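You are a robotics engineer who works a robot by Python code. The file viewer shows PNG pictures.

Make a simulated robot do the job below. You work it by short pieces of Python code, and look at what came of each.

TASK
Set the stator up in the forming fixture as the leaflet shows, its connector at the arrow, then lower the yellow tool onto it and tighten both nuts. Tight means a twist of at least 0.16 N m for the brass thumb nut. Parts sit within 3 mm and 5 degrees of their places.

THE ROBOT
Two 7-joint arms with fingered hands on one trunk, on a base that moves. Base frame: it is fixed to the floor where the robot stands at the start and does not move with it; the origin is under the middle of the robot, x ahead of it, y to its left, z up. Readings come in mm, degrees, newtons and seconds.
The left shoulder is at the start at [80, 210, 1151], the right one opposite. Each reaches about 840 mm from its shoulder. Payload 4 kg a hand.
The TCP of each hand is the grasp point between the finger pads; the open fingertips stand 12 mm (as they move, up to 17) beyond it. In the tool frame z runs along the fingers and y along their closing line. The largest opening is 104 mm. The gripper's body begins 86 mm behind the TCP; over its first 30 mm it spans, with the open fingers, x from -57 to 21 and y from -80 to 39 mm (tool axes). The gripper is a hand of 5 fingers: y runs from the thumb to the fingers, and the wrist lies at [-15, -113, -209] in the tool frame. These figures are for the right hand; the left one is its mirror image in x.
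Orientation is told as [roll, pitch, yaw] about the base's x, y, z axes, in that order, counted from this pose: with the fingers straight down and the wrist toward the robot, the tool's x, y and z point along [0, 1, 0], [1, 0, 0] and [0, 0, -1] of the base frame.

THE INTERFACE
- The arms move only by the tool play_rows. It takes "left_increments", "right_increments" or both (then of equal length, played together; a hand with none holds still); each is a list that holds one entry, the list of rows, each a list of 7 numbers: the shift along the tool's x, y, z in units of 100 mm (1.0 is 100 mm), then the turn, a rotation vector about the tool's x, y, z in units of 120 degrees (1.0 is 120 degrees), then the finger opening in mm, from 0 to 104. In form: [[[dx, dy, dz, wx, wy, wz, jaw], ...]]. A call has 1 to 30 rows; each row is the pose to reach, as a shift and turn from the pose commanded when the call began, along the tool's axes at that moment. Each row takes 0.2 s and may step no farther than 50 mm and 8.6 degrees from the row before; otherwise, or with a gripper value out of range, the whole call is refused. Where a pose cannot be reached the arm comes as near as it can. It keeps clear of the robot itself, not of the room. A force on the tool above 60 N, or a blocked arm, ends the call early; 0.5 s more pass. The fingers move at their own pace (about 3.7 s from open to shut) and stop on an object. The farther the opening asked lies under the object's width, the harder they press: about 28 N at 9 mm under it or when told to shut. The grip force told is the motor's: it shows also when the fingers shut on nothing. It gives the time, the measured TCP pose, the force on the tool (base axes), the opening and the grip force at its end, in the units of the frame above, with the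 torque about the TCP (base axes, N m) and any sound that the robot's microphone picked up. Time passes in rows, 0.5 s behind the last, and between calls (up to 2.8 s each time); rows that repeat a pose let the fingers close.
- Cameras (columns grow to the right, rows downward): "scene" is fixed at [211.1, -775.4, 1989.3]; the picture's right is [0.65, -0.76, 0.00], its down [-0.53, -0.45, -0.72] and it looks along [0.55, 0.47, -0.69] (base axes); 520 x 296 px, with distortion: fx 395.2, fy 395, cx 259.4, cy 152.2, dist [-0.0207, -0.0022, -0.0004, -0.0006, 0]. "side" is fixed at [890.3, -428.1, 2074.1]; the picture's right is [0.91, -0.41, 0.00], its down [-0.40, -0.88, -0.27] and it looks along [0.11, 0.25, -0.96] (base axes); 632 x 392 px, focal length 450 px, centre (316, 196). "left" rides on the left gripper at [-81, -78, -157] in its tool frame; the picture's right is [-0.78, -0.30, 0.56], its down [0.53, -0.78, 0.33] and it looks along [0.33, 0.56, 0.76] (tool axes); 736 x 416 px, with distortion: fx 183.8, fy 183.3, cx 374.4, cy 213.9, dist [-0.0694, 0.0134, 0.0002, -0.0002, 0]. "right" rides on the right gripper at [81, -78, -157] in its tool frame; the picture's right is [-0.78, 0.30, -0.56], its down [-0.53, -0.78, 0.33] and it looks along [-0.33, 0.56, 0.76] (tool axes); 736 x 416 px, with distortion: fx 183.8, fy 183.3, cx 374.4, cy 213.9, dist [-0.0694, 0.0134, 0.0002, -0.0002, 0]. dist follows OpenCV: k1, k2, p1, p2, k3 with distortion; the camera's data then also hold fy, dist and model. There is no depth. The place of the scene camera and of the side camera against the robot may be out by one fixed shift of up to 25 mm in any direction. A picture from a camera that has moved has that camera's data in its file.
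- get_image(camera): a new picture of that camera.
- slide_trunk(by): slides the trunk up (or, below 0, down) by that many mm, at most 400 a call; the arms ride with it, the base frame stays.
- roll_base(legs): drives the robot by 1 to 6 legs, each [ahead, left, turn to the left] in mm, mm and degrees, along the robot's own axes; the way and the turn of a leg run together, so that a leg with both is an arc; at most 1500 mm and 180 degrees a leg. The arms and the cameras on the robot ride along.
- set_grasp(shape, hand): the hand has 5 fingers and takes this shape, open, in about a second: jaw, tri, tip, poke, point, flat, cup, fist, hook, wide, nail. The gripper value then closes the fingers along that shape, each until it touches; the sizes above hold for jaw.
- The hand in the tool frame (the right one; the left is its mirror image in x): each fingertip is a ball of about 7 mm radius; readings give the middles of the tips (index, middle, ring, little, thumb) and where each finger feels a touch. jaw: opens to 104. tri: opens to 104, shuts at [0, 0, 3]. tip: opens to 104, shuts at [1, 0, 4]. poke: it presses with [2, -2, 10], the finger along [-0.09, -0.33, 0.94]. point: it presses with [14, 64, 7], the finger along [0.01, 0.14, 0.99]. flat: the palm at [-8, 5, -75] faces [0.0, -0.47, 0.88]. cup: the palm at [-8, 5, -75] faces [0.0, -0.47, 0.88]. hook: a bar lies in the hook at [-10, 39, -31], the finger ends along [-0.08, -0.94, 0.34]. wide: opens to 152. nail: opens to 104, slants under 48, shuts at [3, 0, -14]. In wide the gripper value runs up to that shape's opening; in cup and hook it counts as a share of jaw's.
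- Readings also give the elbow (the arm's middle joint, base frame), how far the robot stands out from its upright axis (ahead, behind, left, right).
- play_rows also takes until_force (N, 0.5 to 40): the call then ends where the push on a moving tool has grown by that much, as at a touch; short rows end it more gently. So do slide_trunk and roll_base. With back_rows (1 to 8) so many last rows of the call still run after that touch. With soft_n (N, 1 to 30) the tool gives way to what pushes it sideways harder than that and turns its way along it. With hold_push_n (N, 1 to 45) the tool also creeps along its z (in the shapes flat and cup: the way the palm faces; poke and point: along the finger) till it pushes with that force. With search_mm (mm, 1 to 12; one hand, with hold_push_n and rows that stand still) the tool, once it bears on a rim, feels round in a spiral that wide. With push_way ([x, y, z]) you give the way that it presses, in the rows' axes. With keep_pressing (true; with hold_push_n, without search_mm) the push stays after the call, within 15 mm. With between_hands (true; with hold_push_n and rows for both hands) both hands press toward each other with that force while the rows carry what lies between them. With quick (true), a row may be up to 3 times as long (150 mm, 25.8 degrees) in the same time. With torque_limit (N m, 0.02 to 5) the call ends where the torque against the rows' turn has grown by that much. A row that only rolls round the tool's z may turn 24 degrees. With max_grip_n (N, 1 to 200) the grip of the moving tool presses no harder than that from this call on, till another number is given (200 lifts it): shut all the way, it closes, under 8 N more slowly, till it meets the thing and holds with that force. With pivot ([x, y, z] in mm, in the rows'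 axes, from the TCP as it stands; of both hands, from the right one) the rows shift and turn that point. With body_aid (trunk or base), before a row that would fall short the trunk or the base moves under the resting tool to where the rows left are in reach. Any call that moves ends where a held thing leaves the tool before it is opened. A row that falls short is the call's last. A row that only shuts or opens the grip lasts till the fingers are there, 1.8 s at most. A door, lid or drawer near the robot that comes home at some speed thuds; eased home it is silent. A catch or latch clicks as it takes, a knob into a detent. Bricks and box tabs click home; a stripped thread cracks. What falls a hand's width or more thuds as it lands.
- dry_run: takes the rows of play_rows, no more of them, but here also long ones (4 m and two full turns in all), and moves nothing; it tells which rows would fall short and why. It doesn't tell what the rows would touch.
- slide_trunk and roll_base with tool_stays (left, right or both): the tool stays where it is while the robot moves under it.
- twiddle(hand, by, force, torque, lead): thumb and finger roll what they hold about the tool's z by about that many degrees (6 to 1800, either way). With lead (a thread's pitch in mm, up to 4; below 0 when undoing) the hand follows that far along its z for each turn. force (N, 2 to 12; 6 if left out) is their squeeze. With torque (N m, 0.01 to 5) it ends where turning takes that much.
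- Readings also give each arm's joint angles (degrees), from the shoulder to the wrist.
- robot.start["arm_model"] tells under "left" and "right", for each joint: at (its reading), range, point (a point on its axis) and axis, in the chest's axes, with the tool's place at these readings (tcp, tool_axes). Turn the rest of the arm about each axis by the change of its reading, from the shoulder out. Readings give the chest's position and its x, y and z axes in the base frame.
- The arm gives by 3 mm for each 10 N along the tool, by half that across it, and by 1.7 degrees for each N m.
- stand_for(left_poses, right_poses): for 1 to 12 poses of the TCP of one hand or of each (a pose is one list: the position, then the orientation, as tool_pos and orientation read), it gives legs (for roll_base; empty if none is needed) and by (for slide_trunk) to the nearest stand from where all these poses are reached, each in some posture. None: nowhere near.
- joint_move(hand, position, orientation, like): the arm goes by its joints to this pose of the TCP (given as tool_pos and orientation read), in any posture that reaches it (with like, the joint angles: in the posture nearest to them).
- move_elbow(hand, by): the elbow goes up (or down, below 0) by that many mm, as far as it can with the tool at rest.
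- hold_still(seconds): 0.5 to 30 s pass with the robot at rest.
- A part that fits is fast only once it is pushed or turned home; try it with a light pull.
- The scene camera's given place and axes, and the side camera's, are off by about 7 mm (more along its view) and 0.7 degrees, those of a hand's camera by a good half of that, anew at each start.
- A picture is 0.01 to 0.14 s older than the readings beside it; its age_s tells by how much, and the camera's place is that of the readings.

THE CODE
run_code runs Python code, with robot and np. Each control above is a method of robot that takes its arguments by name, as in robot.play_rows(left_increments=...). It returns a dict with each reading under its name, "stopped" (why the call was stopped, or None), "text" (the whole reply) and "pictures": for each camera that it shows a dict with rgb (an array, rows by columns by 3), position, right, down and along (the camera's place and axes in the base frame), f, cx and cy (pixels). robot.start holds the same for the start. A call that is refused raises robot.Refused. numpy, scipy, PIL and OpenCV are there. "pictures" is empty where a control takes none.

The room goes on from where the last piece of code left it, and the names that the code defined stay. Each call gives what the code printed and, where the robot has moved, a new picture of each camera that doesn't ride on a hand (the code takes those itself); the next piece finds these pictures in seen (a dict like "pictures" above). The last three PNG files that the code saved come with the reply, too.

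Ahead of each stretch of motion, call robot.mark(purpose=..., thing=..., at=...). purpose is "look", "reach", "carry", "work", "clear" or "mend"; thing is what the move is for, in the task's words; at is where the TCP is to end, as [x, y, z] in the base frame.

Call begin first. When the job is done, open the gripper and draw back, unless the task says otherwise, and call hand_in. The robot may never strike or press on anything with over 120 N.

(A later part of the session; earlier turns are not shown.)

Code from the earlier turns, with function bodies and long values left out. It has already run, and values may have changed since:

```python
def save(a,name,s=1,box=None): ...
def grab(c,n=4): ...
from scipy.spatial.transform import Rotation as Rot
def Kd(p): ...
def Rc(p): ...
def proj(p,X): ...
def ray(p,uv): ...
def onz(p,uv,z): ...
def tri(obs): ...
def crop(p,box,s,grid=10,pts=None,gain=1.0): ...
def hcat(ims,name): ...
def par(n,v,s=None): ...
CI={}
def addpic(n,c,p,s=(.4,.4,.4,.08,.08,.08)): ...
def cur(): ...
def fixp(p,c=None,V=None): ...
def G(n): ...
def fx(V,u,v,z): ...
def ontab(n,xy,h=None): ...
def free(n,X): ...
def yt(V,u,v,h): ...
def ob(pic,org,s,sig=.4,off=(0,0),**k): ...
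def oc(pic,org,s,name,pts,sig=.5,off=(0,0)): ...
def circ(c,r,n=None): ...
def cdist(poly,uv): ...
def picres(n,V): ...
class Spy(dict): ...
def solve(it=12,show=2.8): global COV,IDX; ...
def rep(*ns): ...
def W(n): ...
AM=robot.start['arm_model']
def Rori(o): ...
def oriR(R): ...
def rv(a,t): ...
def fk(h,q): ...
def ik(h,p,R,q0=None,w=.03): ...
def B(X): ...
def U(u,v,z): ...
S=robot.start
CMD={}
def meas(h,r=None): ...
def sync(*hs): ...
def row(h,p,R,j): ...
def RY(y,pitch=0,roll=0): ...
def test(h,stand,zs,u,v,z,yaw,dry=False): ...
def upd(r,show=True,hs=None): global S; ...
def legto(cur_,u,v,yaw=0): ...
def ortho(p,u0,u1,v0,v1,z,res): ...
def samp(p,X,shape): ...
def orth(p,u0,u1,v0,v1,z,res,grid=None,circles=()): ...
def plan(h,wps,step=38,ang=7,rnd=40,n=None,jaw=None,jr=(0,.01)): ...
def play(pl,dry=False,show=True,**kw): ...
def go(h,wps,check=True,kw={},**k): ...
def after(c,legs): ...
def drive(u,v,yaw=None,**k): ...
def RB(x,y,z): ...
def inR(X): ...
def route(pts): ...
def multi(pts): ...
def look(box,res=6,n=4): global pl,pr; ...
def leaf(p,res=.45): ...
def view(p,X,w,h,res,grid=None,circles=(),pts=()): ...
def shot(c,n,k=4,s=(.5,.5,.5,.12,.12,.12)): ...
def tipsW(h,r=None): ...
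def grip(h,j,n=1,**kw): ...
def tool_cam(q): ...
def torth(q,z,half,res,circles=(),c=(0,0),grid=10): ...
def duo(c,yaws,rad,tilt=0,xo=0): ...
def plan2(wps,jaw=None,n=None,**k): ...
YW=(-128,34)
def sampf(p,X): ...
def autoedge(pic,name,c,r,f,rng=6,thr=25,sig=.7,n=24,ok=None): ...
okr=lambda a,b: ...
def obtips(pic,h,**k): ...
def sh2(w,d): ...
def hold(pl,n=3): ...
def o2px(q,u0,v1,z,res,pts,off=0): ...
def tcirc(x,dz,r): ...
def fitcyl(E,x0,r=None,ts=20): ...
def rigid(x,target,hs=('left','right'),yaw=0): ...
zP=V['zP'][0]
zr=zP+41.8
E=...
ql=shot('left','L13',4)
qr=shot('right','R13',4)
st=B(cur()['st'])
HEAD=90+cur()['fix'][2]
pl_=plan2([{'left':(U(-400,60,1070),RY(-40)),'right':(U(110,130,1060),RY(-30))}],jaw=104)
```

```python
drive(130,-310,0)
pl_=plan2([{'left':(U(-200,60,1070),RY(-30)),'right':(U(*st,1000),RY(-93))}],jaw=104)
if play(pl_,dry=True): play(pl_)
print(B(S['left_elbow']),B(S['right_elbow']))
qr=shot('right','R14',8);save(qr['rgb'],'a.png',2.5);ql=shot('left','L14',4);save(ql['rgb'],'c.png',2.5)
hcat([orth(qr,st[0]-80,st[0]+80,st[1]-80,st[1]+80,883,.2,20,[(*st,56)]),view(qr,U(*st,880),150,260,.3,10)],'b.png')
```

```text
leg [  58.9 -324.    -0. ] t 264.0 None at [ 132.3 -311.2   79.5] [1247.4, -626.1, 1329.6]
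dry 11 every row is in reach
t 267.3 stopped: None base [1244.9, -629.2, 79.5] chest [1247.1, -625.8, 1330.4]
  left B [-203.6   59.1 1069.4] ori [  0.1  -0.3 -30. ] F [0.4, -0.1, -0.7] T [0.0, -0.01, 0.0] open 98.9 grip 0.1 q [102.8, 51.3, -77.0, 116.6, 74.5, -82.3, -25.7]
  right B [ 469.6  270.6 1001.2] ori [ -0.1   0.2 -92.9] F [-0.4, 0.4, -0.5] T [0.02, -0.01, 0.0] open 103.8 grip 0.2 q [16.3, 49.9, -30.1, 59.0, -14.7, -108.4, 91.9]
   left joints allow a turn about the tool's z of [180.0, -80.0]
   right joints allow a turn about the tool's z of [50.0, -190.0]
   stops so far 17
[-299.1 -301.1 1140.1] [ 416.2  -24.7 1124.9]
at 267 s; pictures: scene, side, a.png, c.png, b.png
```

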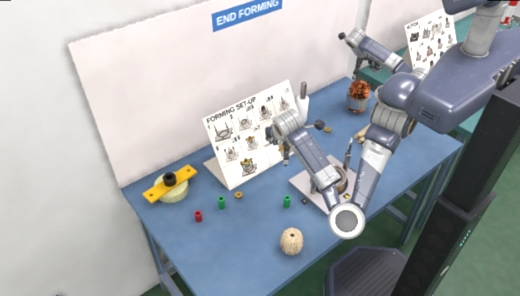

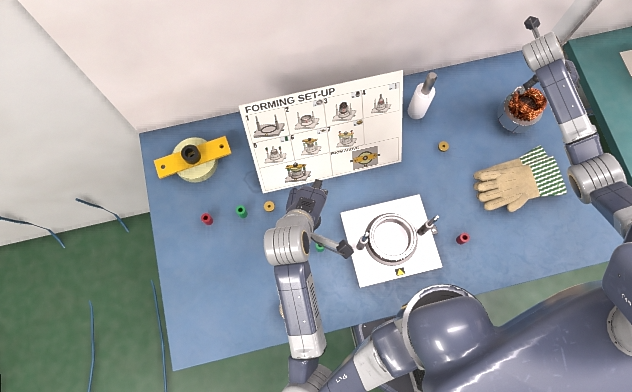

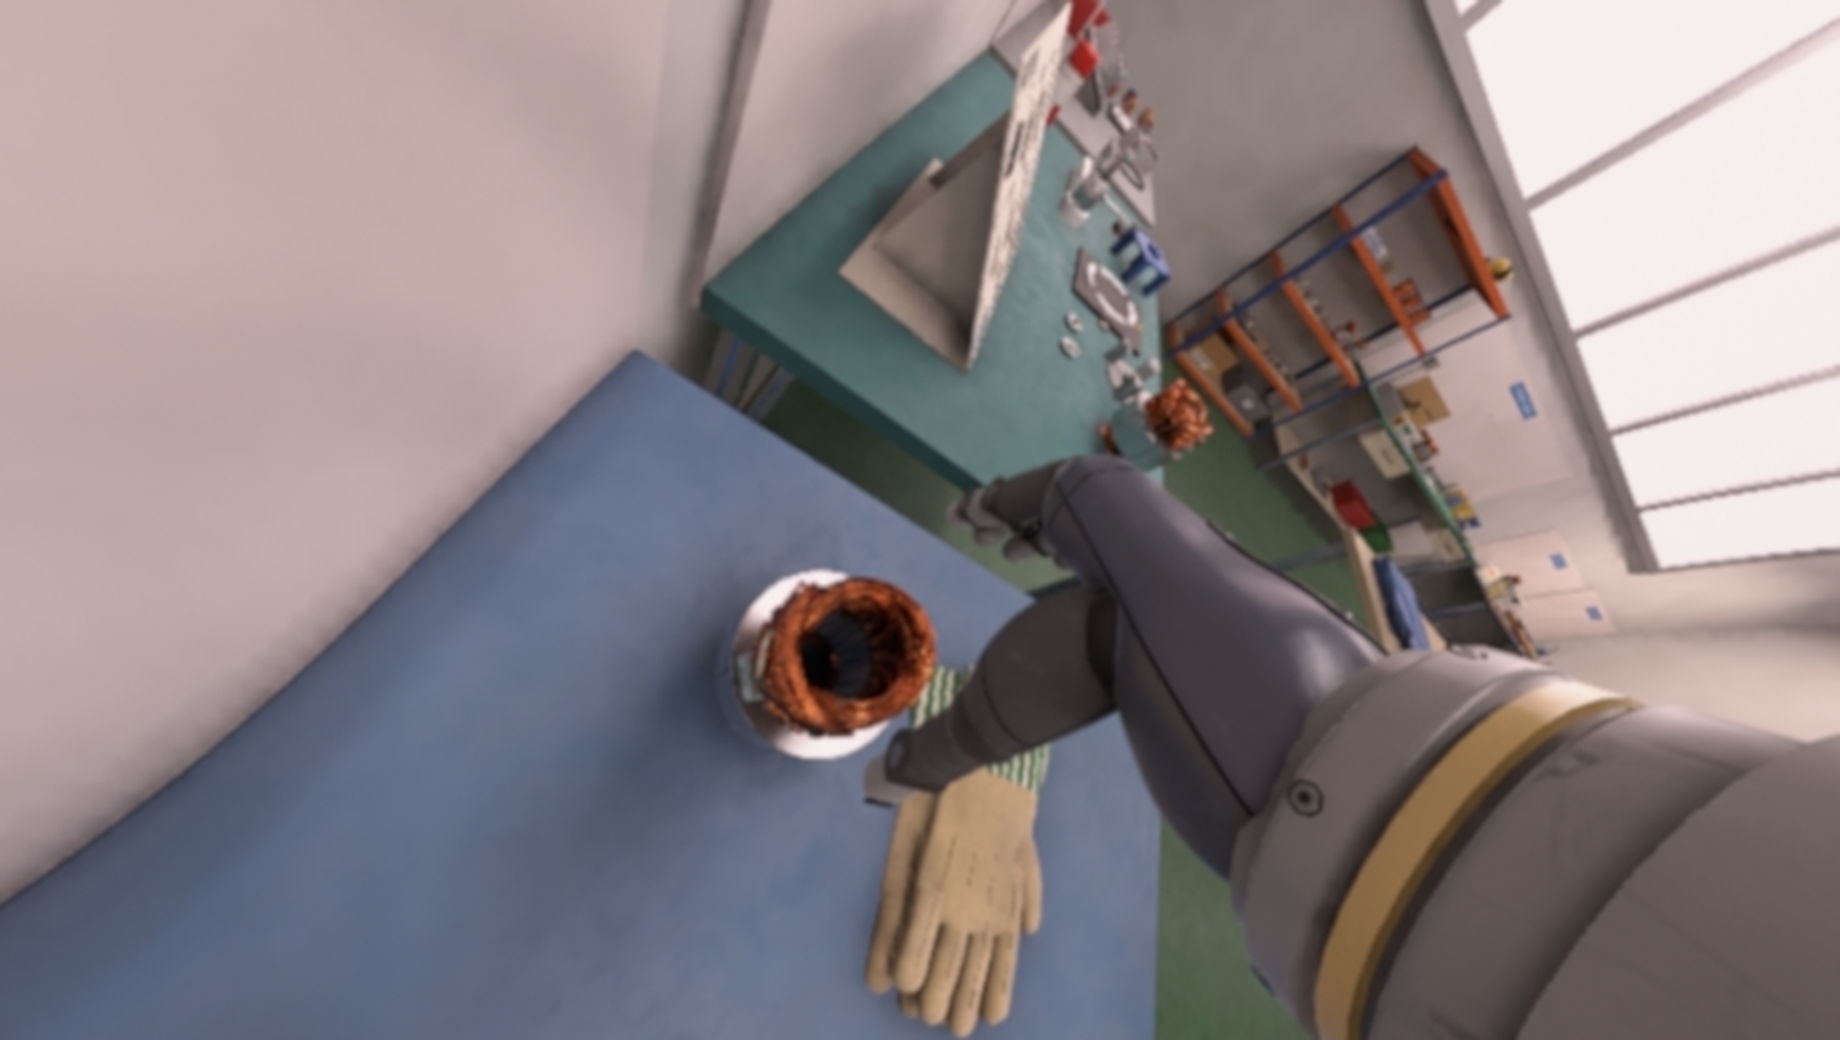

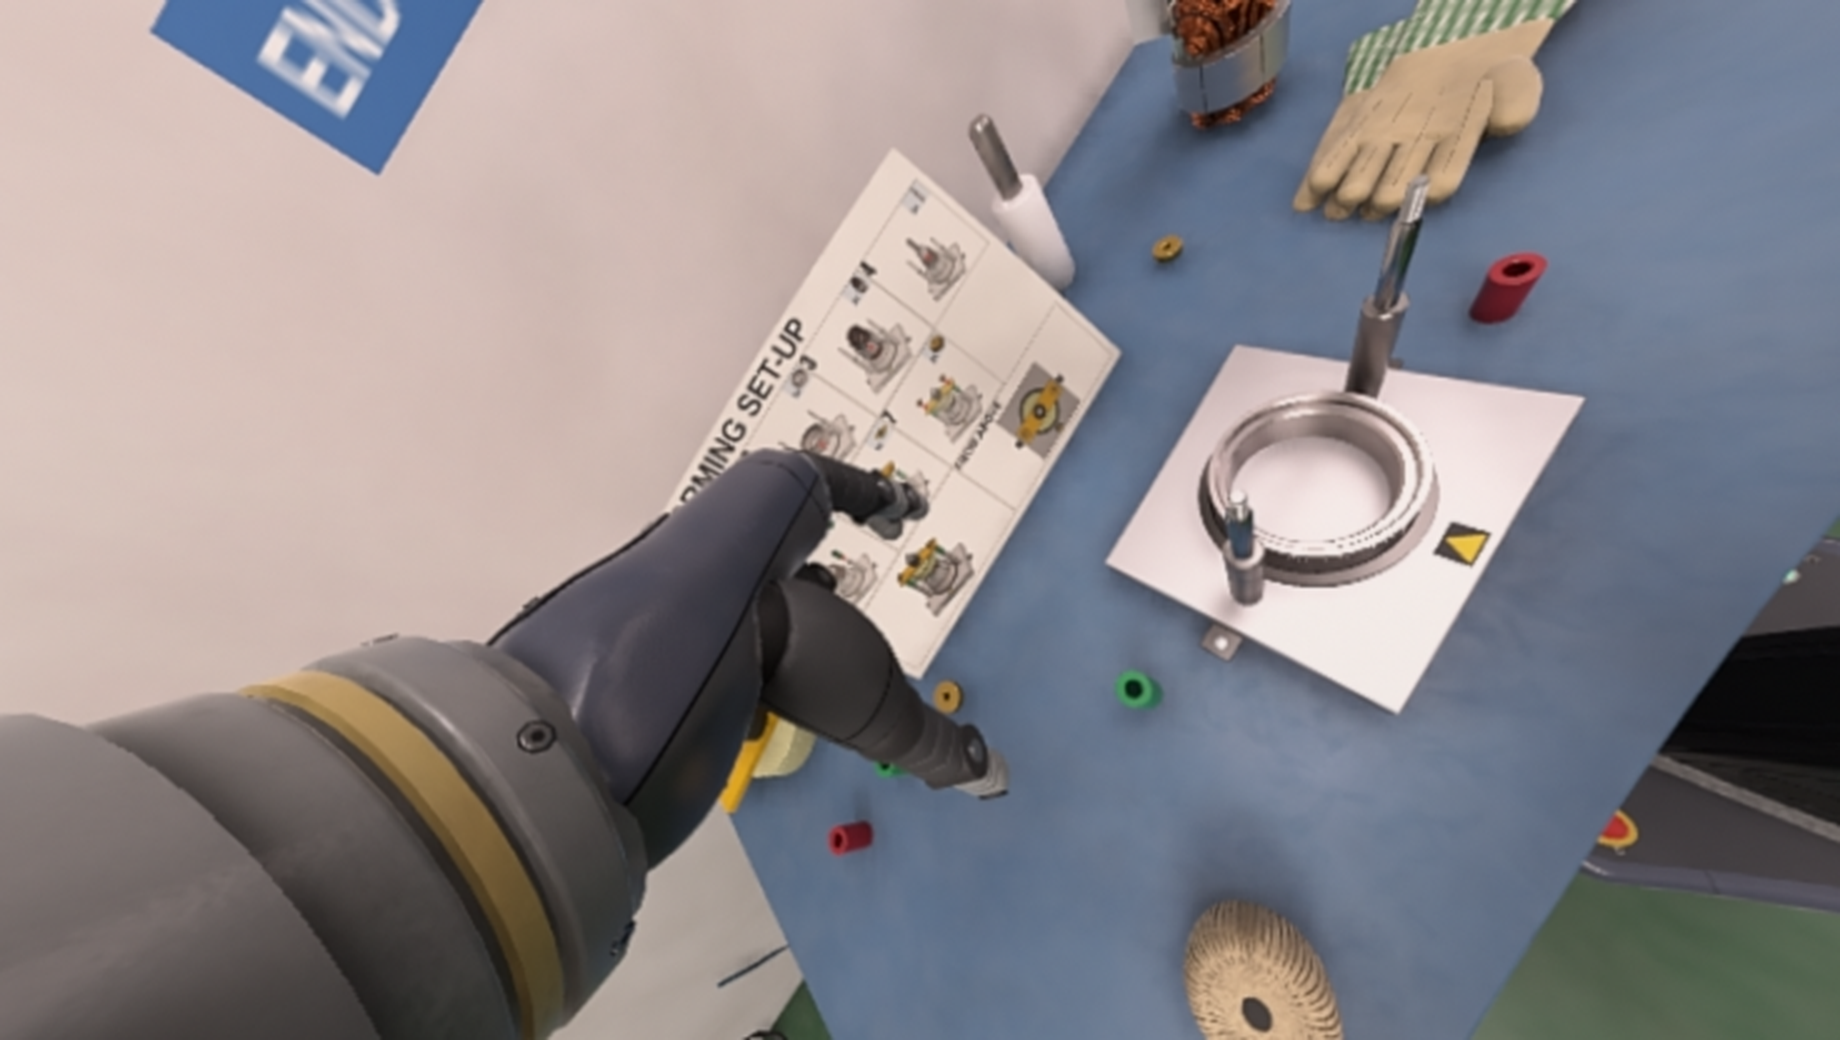

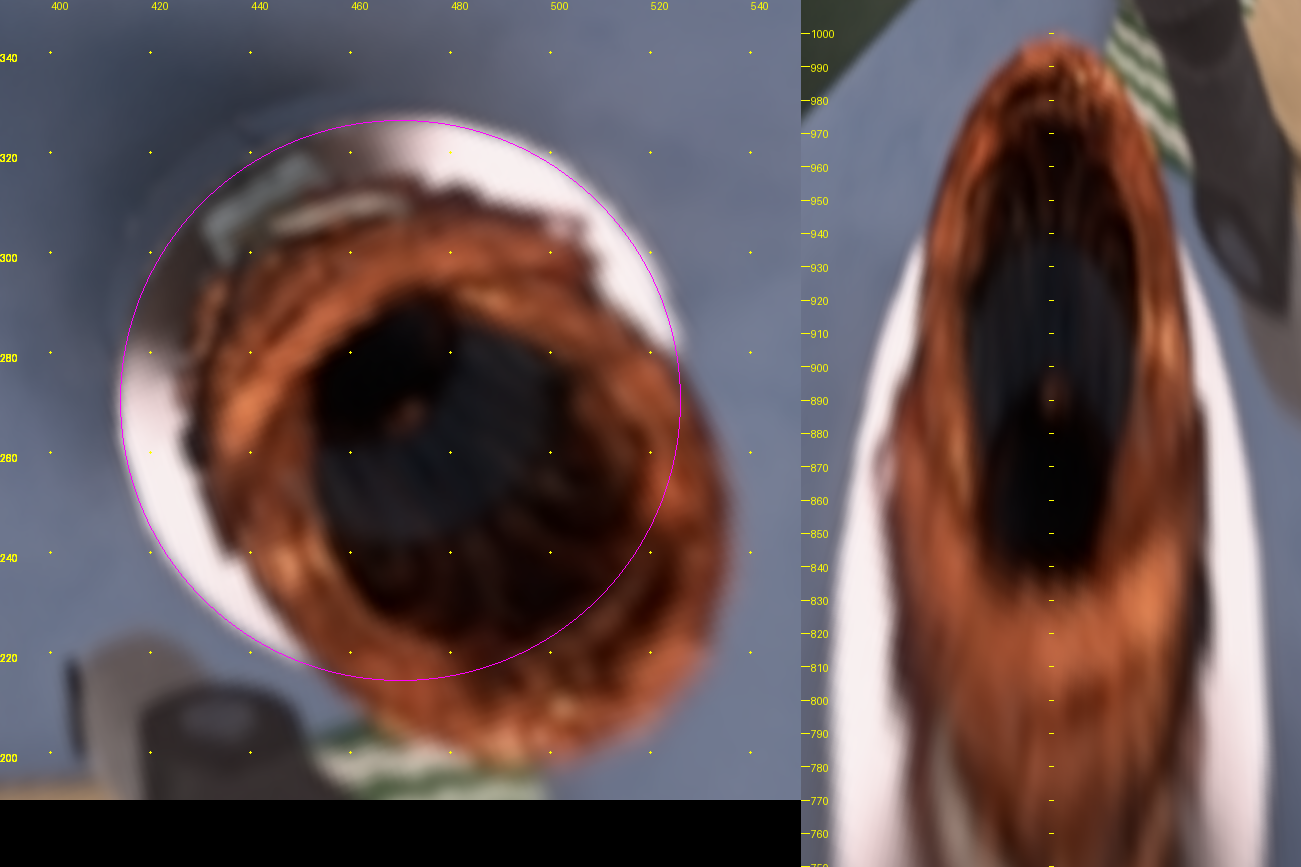

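```python
print(len(autoedge('R14','sttop',U(*st,883),57,lambda c:c[:,0],5,thr=60,ok=lambda a,b:a[2]>200)))
ob('R14',(0,0),2.5,.6,tabBR=(636,348))
ob('L14',(0,0),2.5,.45,plFL=(1398,714),plFR=(1586,398),plBR=(1236,344),plBL=(1105,563),arrow=(1462,543),g2=(1134,688),nut1=(947,696),nut2=(1167,247),r2=(1518,268),r1=(838,838),lfTR=(893,147),lfBR=(1122,352),lfBL=(919,679),twine=(1257,1013),postL=(1238,498),postR=(1424,179))
solve();st=B(cur()['st']);print(st);rep('stg')
Rs=RY(-98);ps_=U(*st,902)+5*Rs[:,0]
go('right',[(ps_+[0,0,45],Rs)],step=22)
qr=shot('right','R15',8)
go('right',[(ps_,Rs)],step=12,kw=dict(until_force=5));print(S['right_fingertips'])
q2=shot('right','R16',8)
hcat([orth(x,st[0]-80,st[0]+80,st[1]-80,st[1]+80,883,.2,20,[(*st,56.5)]) for x in(qr,q2)],'b.png')
```

```text
8
rms 0.75
 off left2 sttop [-0.9  0.9 -0.  -1.5]
 off L14 postR [-1.3  0.4]
[469.6 270.7]
stg [56.69, 34.52, 82.07] +- [0.3, 1.3, 1.2]
dry 5 every row is in reach
t 269.3 stopped: None base [1244.9, -629.2, 79.5] chest [1246.1, -625.1, 1328.5]
  right B [470.  275.8 948.4] ori [  0.    0.3 -97.9] F [0.9, 0.7, -1.0] T [-0.01, -0.01, 0.0] open 103.8 grip 0.1 q [14.2, 49.9, -30.2, 48.0, -13.4, -102.0, 100.7]
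   right joints allow a turn about the tool's z of [30.0, -190.0]
   stops so far 17
dry 6 every row is in reach
t 271.7 stopped: None base [1244.9, -629.2, 79.5] chest [1245.7, -625.4, 1328.6]
  right B [468.8 277.  904.1] ori [  0.2   0.3 -97.8] F [-0.6, 1.2, 5.4] T [-0.03, 0.02, 0.02] open 101.6 grip 0.0 q [12.5, 48.7, -29.8, 41.0, -13.6, -95.0, 104.1]
   right_touch [[4.7, 45.2, -26.6], None, None, None, [2.2, -42.8, -25.7]]
   right joints allow a turn about the tool's z of [20.0, -180.0]
   stops so far 17
[[6.1, 60.6, 2.3], [-10.6, 59.0, 3.0], [-27.6, 59.0, 0.4], [-43.2, 57.4, -19.3], [0.6, -61.5, 0.8]]
at 272 s; pictures: scene, side, b.png
```

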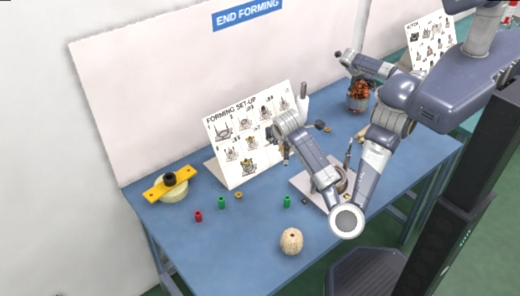

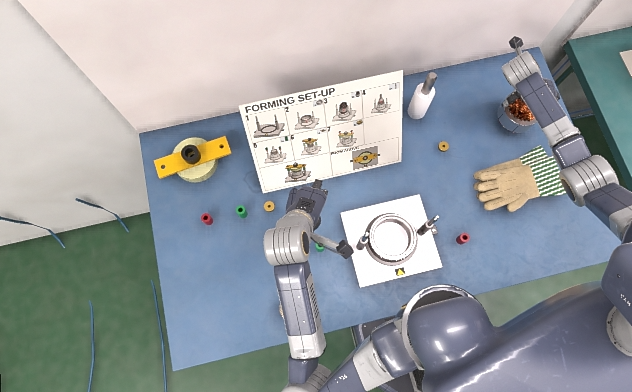

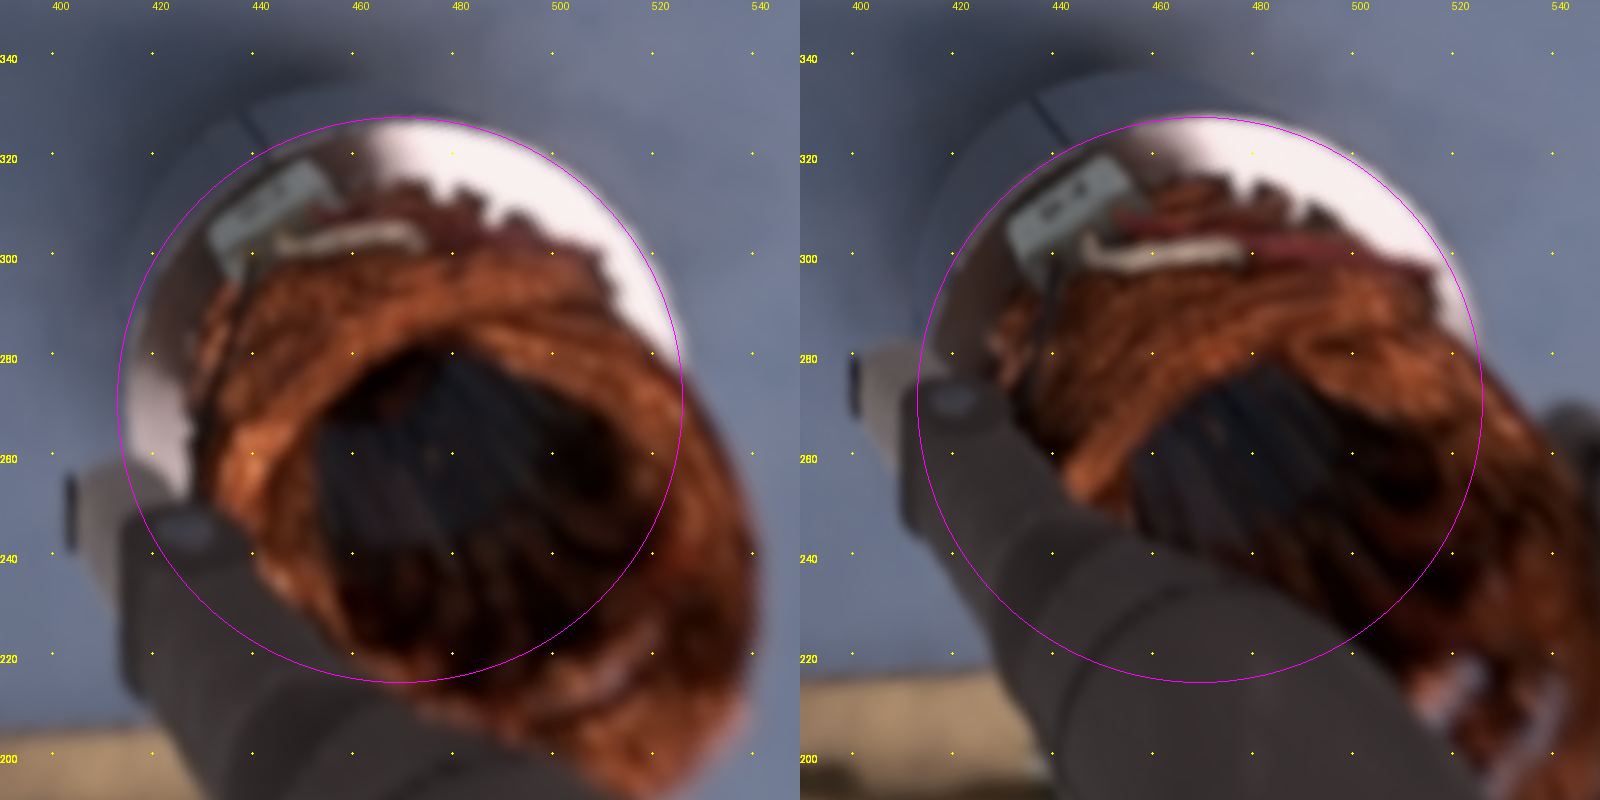

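```python
ps_=np.r_[ps_[:2],917]
play({'right':[(ps_,Rs,104),(ps_,Rs,104),(ps_,Rs,60),(ps_,Rs,60),(ps_,Rs,60),(ps_,Rs,60)]});print(S['right_fingertips'])
if S['right_finger_force']<25: grip('right',60,5)
robot.mark(purpose='carry',thing='stator',at=U(0,0,945).tolist())
for dz in(5,10):
    if S['stopped']:break
    play({'right':[(ps_+[0,0,dz-2],Rs,60)]+[(ps_+[0,0,dz],Rs,60)]*2});print(S['right_fingertips'])
```

```text
t 273.9 stopped: None base [1244.9, -629.2, 79.5] chest [1245.6, -625.1, 1329.7]
  right B [470.3 276.4 918.7] ori [  0.    0.2 -97.8] F [-2.3, -0.3, 0.0] T [0.0, -0.04, 0.09] open 86.8 grip 28.0 q [13.1, 48.9, -29.7, 43.4, -13.8, -97.2, 102.8]
   left_mean force [-0.08, -0.02, 0.08]
   right_mean force [-1.16, 0.33, 0.16]
   right_touch [[5.1, 44.1, 4.1], [-11.3, 43.7, 3.4], [-25.2, 38.3, 1.2], None, [1.4, -44.7, -9.2]]
   right joints allow a turn about the tool's z of [30.0, -180.0]
   stops so far 17
[[6.9, 47.3, 3.7], [-10.7, 47.7, 4.7], [-28.3, 42.6, 0.7], [-43.3, 43.6, -13.2], [0.0, -50.0, 4.7]]
t 274.6 stopped: None base [1244.9, -629.2, 79.5] chest [1245.6, -624.4, 1329.7]
  right B [470.3 276.2 919. ] ori [ -0.2   0.2 -97.8] F [-2.5, 1.7, -7.6] T [0.02, -0.12, 0.13] open 86.9 grip 28.0 q [13.2, 48.7, -29.7, 43.9, -13.8, -97.6, 102.6]
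   right_touch [[5.5, 44.5, 3.4], [-10.9, 43.7, 3.5], [-25.2, 38.7, 1.2], None, [0.9, -45.3, -8.9]]
   right joints allow a turn about the tool's z of [30.0, -180.0]
   stops so far 17
[[6.9, 47.3, 3.7], [-10.7, 47.7, 4.7], [-28.3, 42.6, 0.7], [-43.3, 43.6, -13.2], [0.0, -50.0, 4.7]]
t 275.6 stopped: None base [1244.9, -629.2, 79.5] chest [1247.8, -623.4, 1328.9]
  right B [472.4 277.3 920.1] ori [ -0.2   0.  -97.9] F [-1.4, 0.1, -19.5] T [-0.02, -0.19, 0.03] open 85.8 grip 27.8 q [13.2, 48.7, -29.7, 44.5, -14.1, -98.2, 102.6]
   right_touch [[6.7, 43.7, 3.9], [-11.0, 44.0, 4.6], [-26.2, 39.6, 1.5], None, [0.5, -43.6, -7.1]]
   right joints allow a turn about the tool's z of [30.0, -180.0]
   stops so far 17
[[7.9, 48.1, 4.5], [-11.6, 48.9, 4.1], [-28.3, 42.6, 0.7], [-43.3, 43.6, -13.2], [1.2, -49.7, 3.9]]
at 276 s; pictures: scene, side
```

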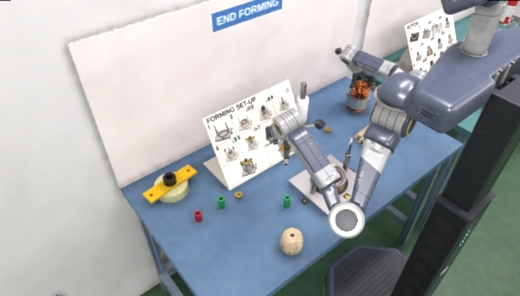

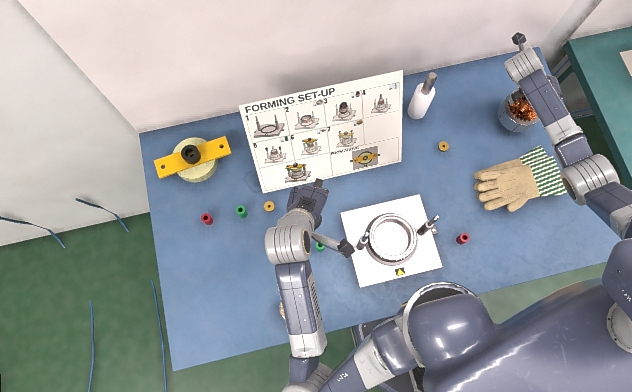

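```python
for dz in(14,18):
    if S['stopped']:break
    play({'right':[(ps_+[0,0,dz-2],Rs,60)]+[(ps_+[0,0,dz],Rs,60)]*3});print(S['right_fingertips'])
    if S.get('right_touch') is None or S['right_touch'][4] is None or S['right_touch'][4][2]>-2: break
q2=shot('right','R17',4);ql=shot('left','L17',4)
hcat([view(G('L14'),U(*st,860),150,160,.3,10),view(ql,U(*st,860),150,160,.3,10),orth(q2,st[0]-80,st[0]+80,st[1]-80,st[1]+80,883+S['right_tool_pos'][2]-919,.25,20,[(*st,56.5)])],'b.png')
```

```text
t 276.4 stopped: None base [1244.9, -629.2, 79.5] chest [1249.0, -622.3, 1329.1]
  right B [472.3 275.3 922.9] ori [ -0.2   0.  -97.9] F [0.3, 0.2, -24.6] T [-0.02, -0.22, 0.05] open 86.8 grip 28.4 q [13.5, 48.5, -29.7, 45.5, -14.3, -98.8, 102.3]
   left_mean force [0.28, -0.15, 0.07]
   right_mean force [0.61, -0.28, -24.3]
   right_touch [[6.2, 44.4, 3.2], [-11.2, 44.7, 4.4], [-25.5, 39.6, 1.2], None, [0.9, -42.7, -6.8]]
   right joints allow a turn about the tool's z of [30.0, -180.0]
   stops so far 17
[[7.9, 48.1, 4.5], [-11.6, 48.9, 4.1], [-29.1, 44.4, 0.9], [-43.3, 43.6, -13.2], [1.2, -49.0, 4.3]]
t 277.3 stopped: None base [1244.9, -629.2, 79.5] chest [1248.5, -621.6, 1330.0]
  right B [471.3 276.9 928.6] ori [ -0.1   0.1 -97.8] F [0.1, 1.3, -22.1] T [0.01, -0.14, 0.02] open 86.4 grip 28.3 q [13.5, 48.7, -29.6, 46.2, -14.2, -99.5, 102.0]
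   left_mean force [0.09, -0.01, 0.28]
   right_mean force [-0.51, 1.04, -21.12]
   right_touch [[7.6, 42.6, 4.4], [-11.1, 44.6, 3.6], [-27.1, 41.0, 1.4], None, [3.0, -42.4, -2.7]]
   right joints allow a turn about the tool's z of [30.0, -180.0]
   stops so far 17
[[8.0, 46.2, 4.4], [-11.6, 48.9, 4.1], [-29.1, 44.4, 0.9], [-43.3, 43.6, -13.2], [1.2, -49.0, 4.3]]
at 277 s; pictures: scene, side, b.png
```

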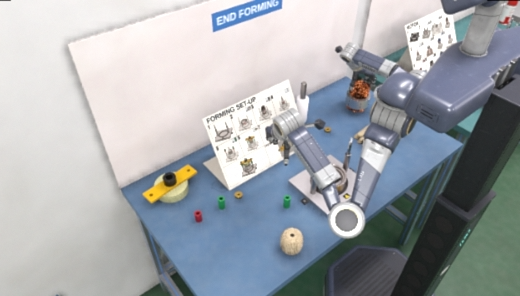

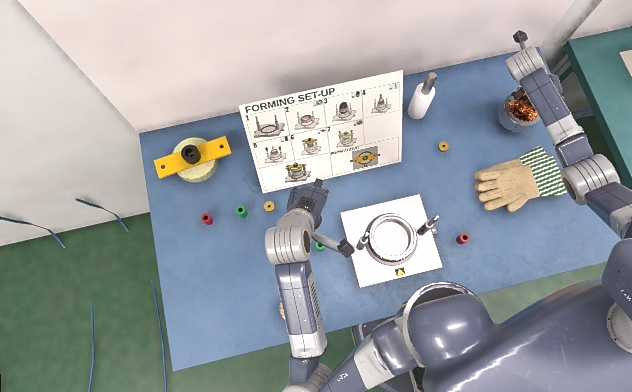

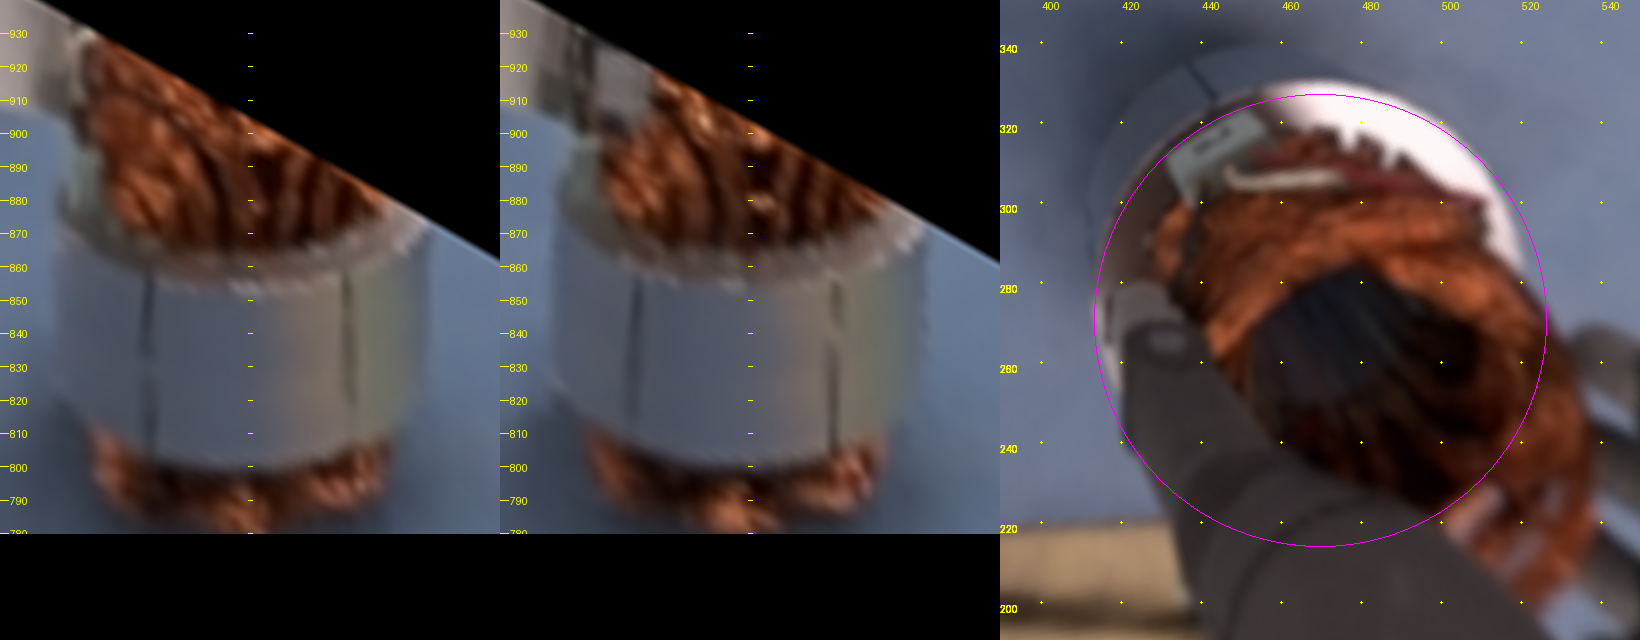

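```python
robot.mark(purpose='work',thing='stator',at=ps_.tolist())
z=lambda a:np.r_[ps_[:2],a]
play({'right':[(z(930),Rs,60),(z(925),Rs,60),(z(923),Rs,98),(z(915),Rs,98)]},show=False)
play({'right':[(z(915),Rs,60)]*4});print(S['right_fingertips'])
if S['right_finger_force']<25: grip('right',60,4)
c=U(*st,921)
ys=np.interp(np.cumsum(np.minimum(1,np.minimum(np.arange(1,19),np.arange(18,0,-1))/3)),[0,16],[-98,9])
pl_={'right':[(c+5*RY(y)[:,0],RY(y),60) for y in ys]};pl_['right']+=[(pl_['right'][-1][0]-[0,0,5],RY(9),60)]
if play(pl_,dry=True): play(pl_)
q2=shot('right','R18',6)
hcat([orth(q2,st[0]-80,st[0]+80,st[1]-80,st[1]+80,883,.2,20,[(*st,56.5)])],'b.png')
```

```text
t 280.1 stopped: None base [1244.9, -629.2, 79.5] chest [1245.6, -625.6, 1328.7]
  right B [471.2 276.8 919.8] ori [  0.1   0.  -97.7] F [0.5, 3.0, 3.0] T [-0.05, -0.08, 0.07] open 85.8 grip 28.0 q [12.8, 48.8, -29.4, 43.4, -14.2, -97.3, 102.9]
   left_mean force [-0.02, 0.11, -0.22]
   right_mean force [0.27, 1.84, 2.17]
   right_touch [[5.2, 44.2, 4.1], [-10.6, 43.2, 3.5], [-25.3, 38.2, 0.8], None, [2.1, -44.4, -12.7]]
   right joints allow a turn about the tool's z of [30.0, -180.0]
   stops so far 17
[[7.1, 47.8, 4.6], [-11.7, 48.1, 4.1], [-28.0, 42.5, 1.6], [-43.5, 42.8, -12.7], [1.7, -49.6, 3.9]]
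dry 19 every row is in reach
t 284.4 stopped: None base [1244.9, -629.2, 79.5] chest [1247.6, -626.7, 1329.8]
  right B [465.8 271.1 918.5] ori [ 0.1 -0.5  8.8] F [-1.3, -0.4, 0.3] T [0.1, -0.02, -0.27] open 85.7 grip 28.9 q [49.5, 34.7, -45.6, 71.6, 34.8, -60.6, -17.4]
   right_touch [[5.2, 43.5, 3.9], [-10.6, 43.3, 4.1], [-26.1, 38.6, 1.2], None, [1.0, -45.0, -11.2]]
   right joints allow a turn about the tool's z of [140.0, -80.0]
   stops so far 17
at 284 s; pictures: scene, side, b.png
```

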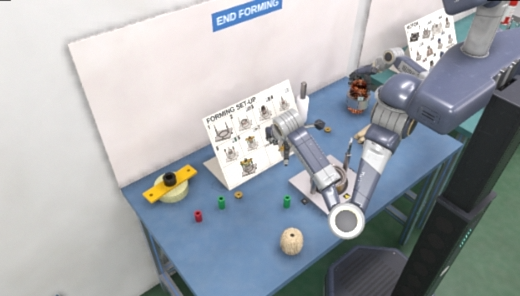

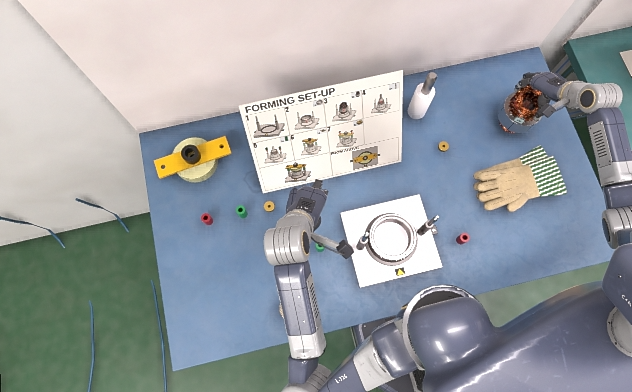

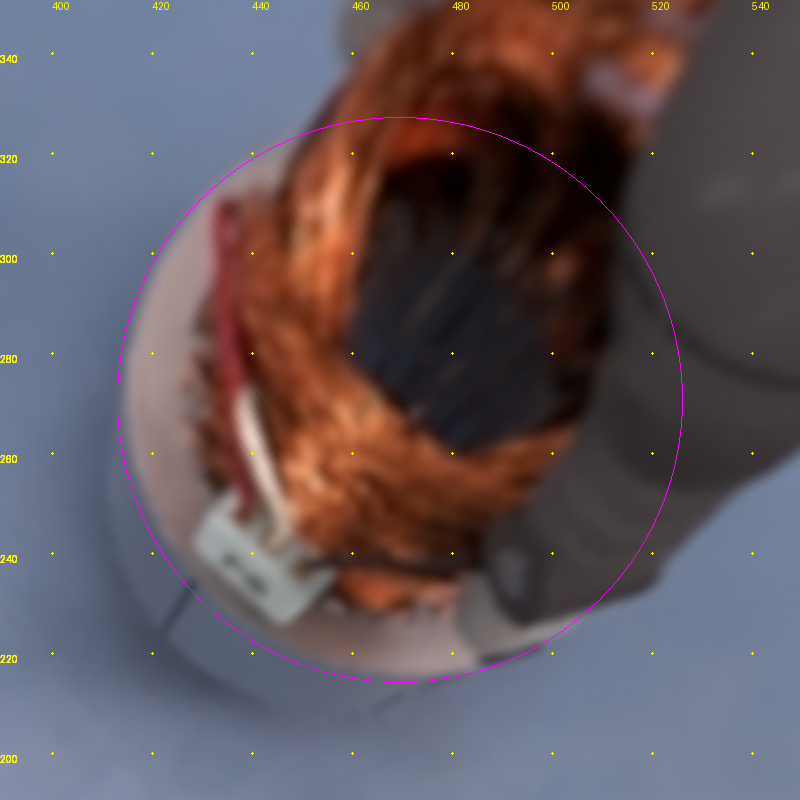

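```python
import inspect
q=shot('side','S40');save(q['rgb'],'a.png',2)
q2=shot('right','R19');save(q2['rgb'],'b.png',1.6)
q3=shot('scene','C40');save(q3['rgb'],'c.png',2.2)
```

```text
at 284 s; pictures: a.png, b.png, c.png
```

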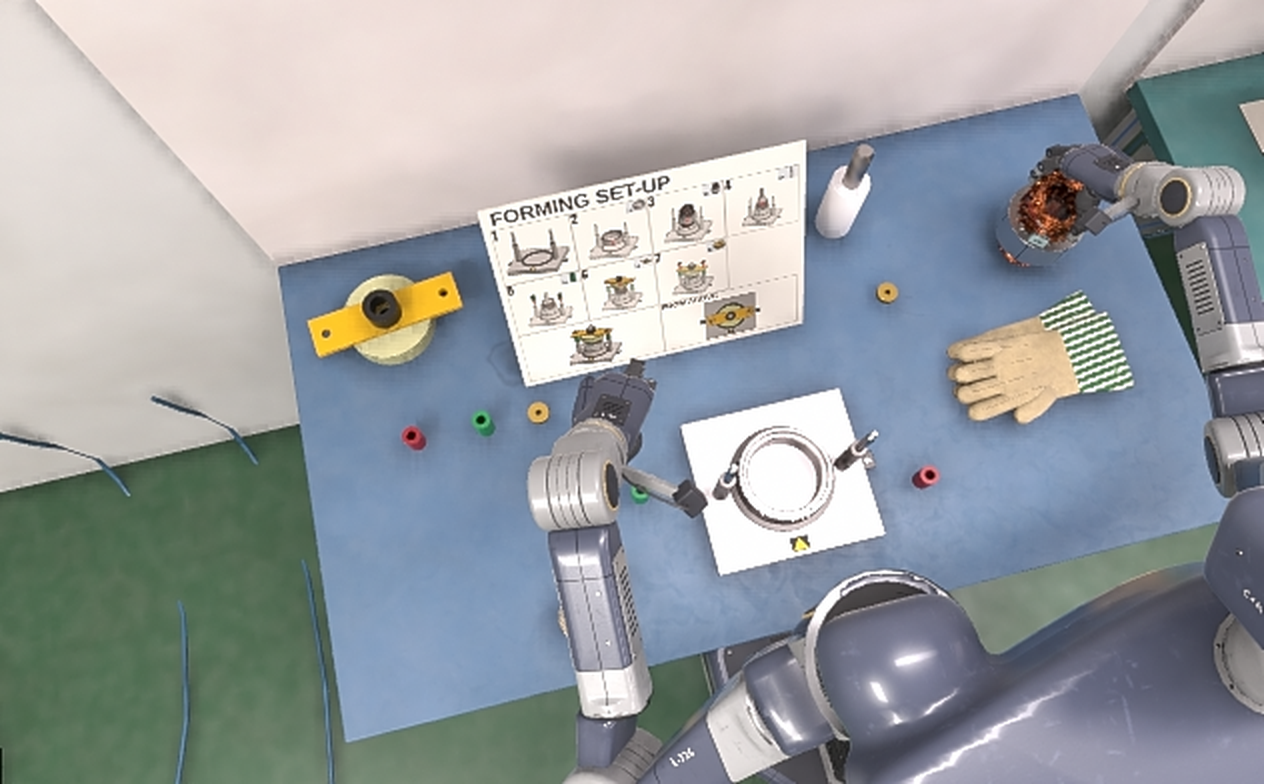

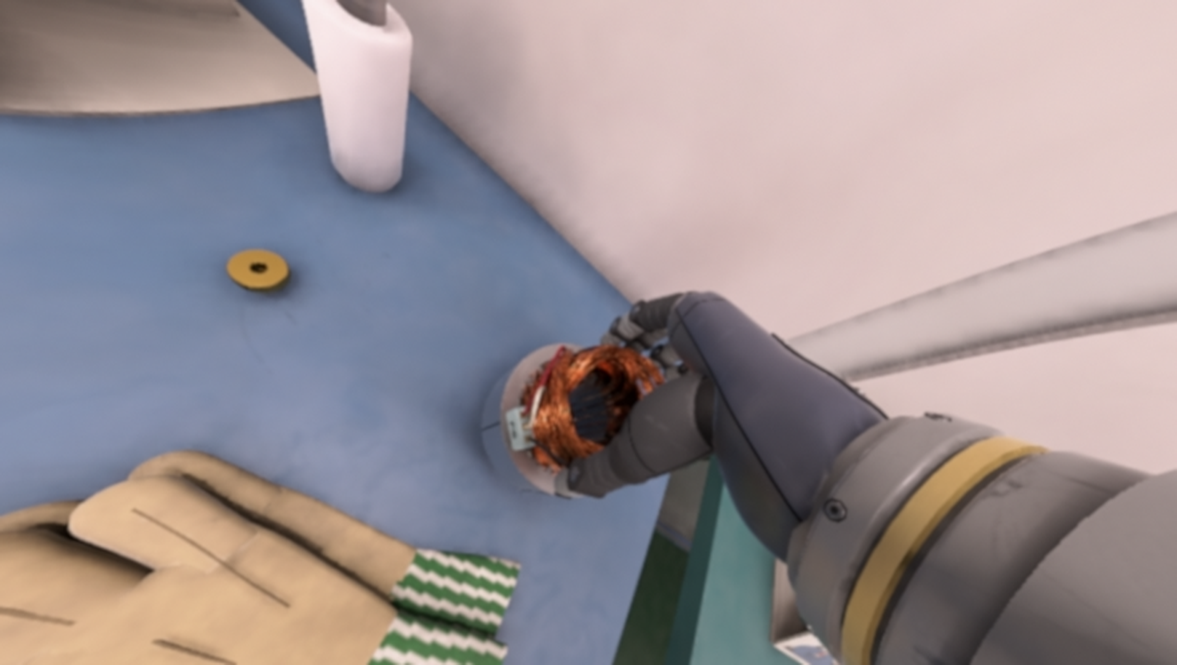

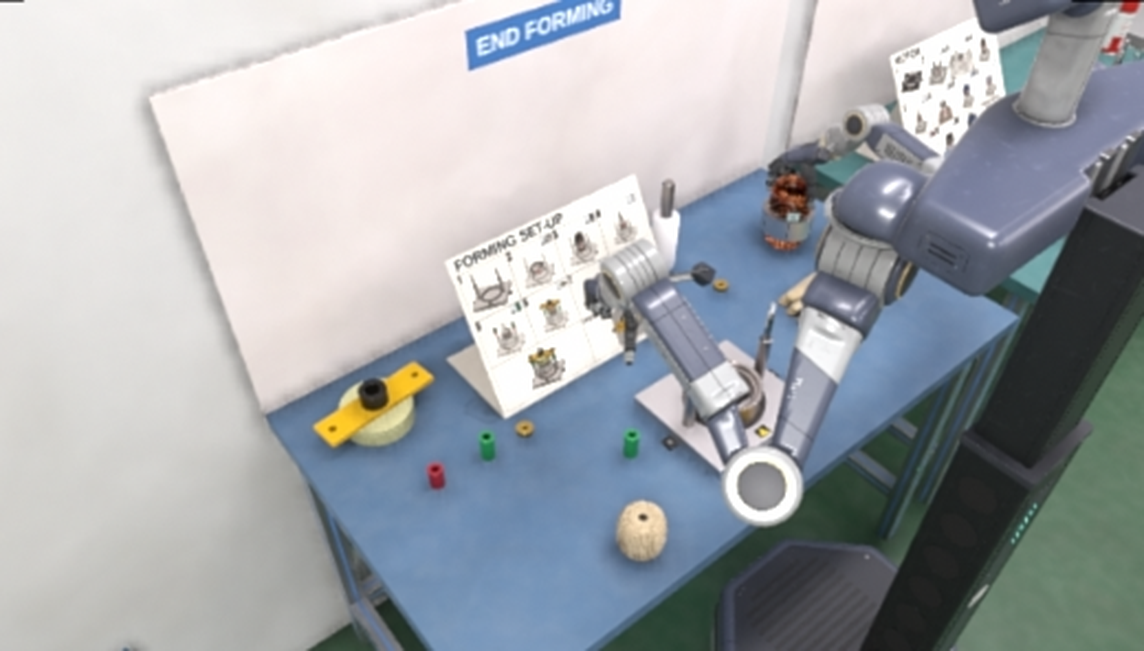

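```python
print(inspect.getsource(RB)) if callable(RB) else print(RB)
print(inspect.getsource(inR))
for h in AM: print(h,AM[h]['range'])
def ikW(h,p,R,stand,zs=1330,q0=None):
    c=U(stand[0],stand[1],0);a=HEAD+(stand[2] if len(stand)>2 else 0);Rz=Rot.from_euler('z',a,degrees=True).as_matrix()
    pp=Rz.T@(p-np.r_[c[:2],zs])-[4,0,0];q,e=ik(h,pp,Rz.T@R,q0)
    pts=fk(h,q)[2];W_=lambda x:B(Rz@(x+[4,0,0])+np.r_[c[:2],zs])
    return q,e,W_(pts[3]),W_(pts[5])
def tduo(c,yaws,stand,zs=1330,rad=36.5,tilt=18):
    d=duo(U(*c),yaws,rad,tilt)
    for h in d:
        q,e,el,wr=ikW(h,*d[h],stand,zs,S[h+'_joint angles']);print(h[0],c,yaws,stand,zs,'err %.1f'%e,q.round(),'elb',el.round(),'wr',wr.round())
for stand in[(330,-270),(400,-270),(470,-270)]:
    for zs in(1330,1250):
        tduo((470,271,915),(-78,98),stand,zs)
for stand in[(190,-380),(190,-300),(100,-330),(250,-330)]:
    tduo((0,0,938),(-37,139),stand)
```

```text
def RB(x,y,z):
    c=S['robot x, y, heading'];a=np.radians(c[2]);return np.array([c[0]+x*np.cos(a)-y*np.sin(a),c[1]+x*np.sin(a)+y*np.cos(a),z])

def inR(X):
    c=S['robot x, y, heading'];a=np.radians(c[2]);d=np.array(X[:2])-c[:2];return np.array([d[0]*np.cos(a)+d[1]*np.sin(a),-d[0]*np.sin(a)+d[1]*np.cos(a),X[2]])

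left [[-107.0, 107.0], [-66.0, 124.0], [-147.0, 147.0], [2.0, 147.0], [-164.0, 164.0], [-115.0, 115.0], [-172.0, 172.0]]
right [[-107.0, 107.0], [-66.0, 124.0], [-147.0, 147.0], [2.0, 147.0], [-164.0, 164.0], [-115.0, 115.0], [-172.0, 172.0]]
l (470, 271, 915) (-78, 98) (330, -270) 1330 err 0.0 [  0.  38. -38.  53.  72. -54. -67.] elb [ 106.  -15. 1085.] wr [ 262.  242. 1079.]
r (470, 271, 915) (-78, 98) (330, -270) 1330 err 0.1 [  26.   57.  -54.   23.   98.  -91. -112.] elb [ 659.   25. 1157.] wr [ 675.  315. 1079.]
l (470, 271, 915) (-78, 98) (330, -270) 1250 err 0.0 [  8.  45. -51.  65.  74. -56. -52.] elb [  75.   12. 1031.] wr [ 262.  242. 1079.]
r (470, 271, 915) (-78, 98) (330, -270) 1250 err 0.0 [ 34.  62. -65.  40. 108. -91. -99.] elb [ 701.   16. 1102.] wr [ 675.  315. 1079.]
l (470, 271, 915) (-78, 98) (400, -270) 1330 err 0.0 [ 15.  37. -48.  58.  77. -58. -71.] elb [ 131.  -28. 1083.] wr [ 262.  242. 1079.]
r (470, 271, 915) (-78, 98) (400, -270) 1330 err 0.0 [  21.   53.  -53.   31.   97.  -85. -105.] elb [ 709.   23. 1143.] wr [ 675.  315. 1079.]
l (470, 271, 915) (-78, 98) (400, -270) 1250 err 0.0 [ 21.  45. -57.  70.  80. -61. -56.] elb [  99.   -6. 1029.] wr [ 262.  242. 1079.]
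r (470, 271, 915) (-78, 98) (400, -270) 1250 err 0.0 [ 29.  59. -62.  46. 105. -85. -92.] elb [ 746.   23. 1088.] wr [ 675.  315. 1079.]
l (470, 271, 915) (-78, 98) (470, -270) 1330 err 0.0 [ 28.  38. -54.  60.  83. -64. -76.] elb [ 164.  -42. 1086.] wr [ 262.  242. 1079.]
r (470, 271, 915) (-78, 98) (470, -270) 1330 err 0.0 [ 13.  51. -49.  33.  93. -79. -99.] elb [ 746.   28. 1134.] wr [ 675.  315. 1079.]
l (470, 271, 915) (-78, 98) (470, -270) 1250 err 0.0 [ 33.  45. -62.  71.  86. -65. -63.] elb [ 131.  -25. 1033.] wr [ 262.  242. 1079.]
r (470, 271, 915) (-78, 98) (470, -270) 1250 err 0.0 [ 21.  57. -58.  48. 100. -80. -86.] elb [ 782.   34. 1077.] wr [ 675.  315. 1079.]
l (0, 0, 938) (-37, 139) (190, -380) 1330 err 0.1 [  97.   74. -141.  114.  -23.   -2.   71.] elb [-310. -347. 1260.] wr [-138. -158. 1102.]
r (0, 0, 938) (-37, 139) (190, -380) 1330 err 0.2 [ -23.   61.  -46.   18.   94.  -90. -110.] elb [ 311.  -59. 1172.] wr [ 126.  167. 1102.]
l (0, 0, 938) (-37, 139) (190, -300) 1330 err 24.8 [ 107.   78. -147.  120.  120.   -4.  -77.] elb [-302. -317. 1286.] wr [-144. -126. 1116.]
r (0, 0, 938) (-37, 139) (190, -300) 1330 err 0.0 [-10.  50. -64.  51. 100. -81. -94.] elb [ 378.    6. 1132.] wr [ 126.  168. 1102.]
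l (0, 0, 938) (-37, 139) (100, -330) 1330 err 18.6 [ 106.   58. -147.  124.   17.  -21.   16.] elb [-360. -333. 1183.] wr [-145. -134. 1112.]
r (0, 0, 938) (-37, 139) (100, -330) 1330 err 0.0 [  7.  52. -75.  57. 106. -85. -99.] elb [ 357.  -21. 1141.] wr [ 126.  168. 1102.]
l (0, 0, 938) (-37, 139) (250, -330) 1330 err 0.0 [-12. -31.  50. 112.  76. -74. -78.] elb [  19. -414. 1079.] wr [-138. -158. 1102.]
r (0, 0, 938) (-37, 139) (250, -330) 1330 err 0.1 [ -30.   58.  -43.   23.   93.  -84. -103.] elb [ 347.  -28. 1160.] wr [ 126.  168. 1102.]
at 284 s; pictures: none, as the robot has not moved
```

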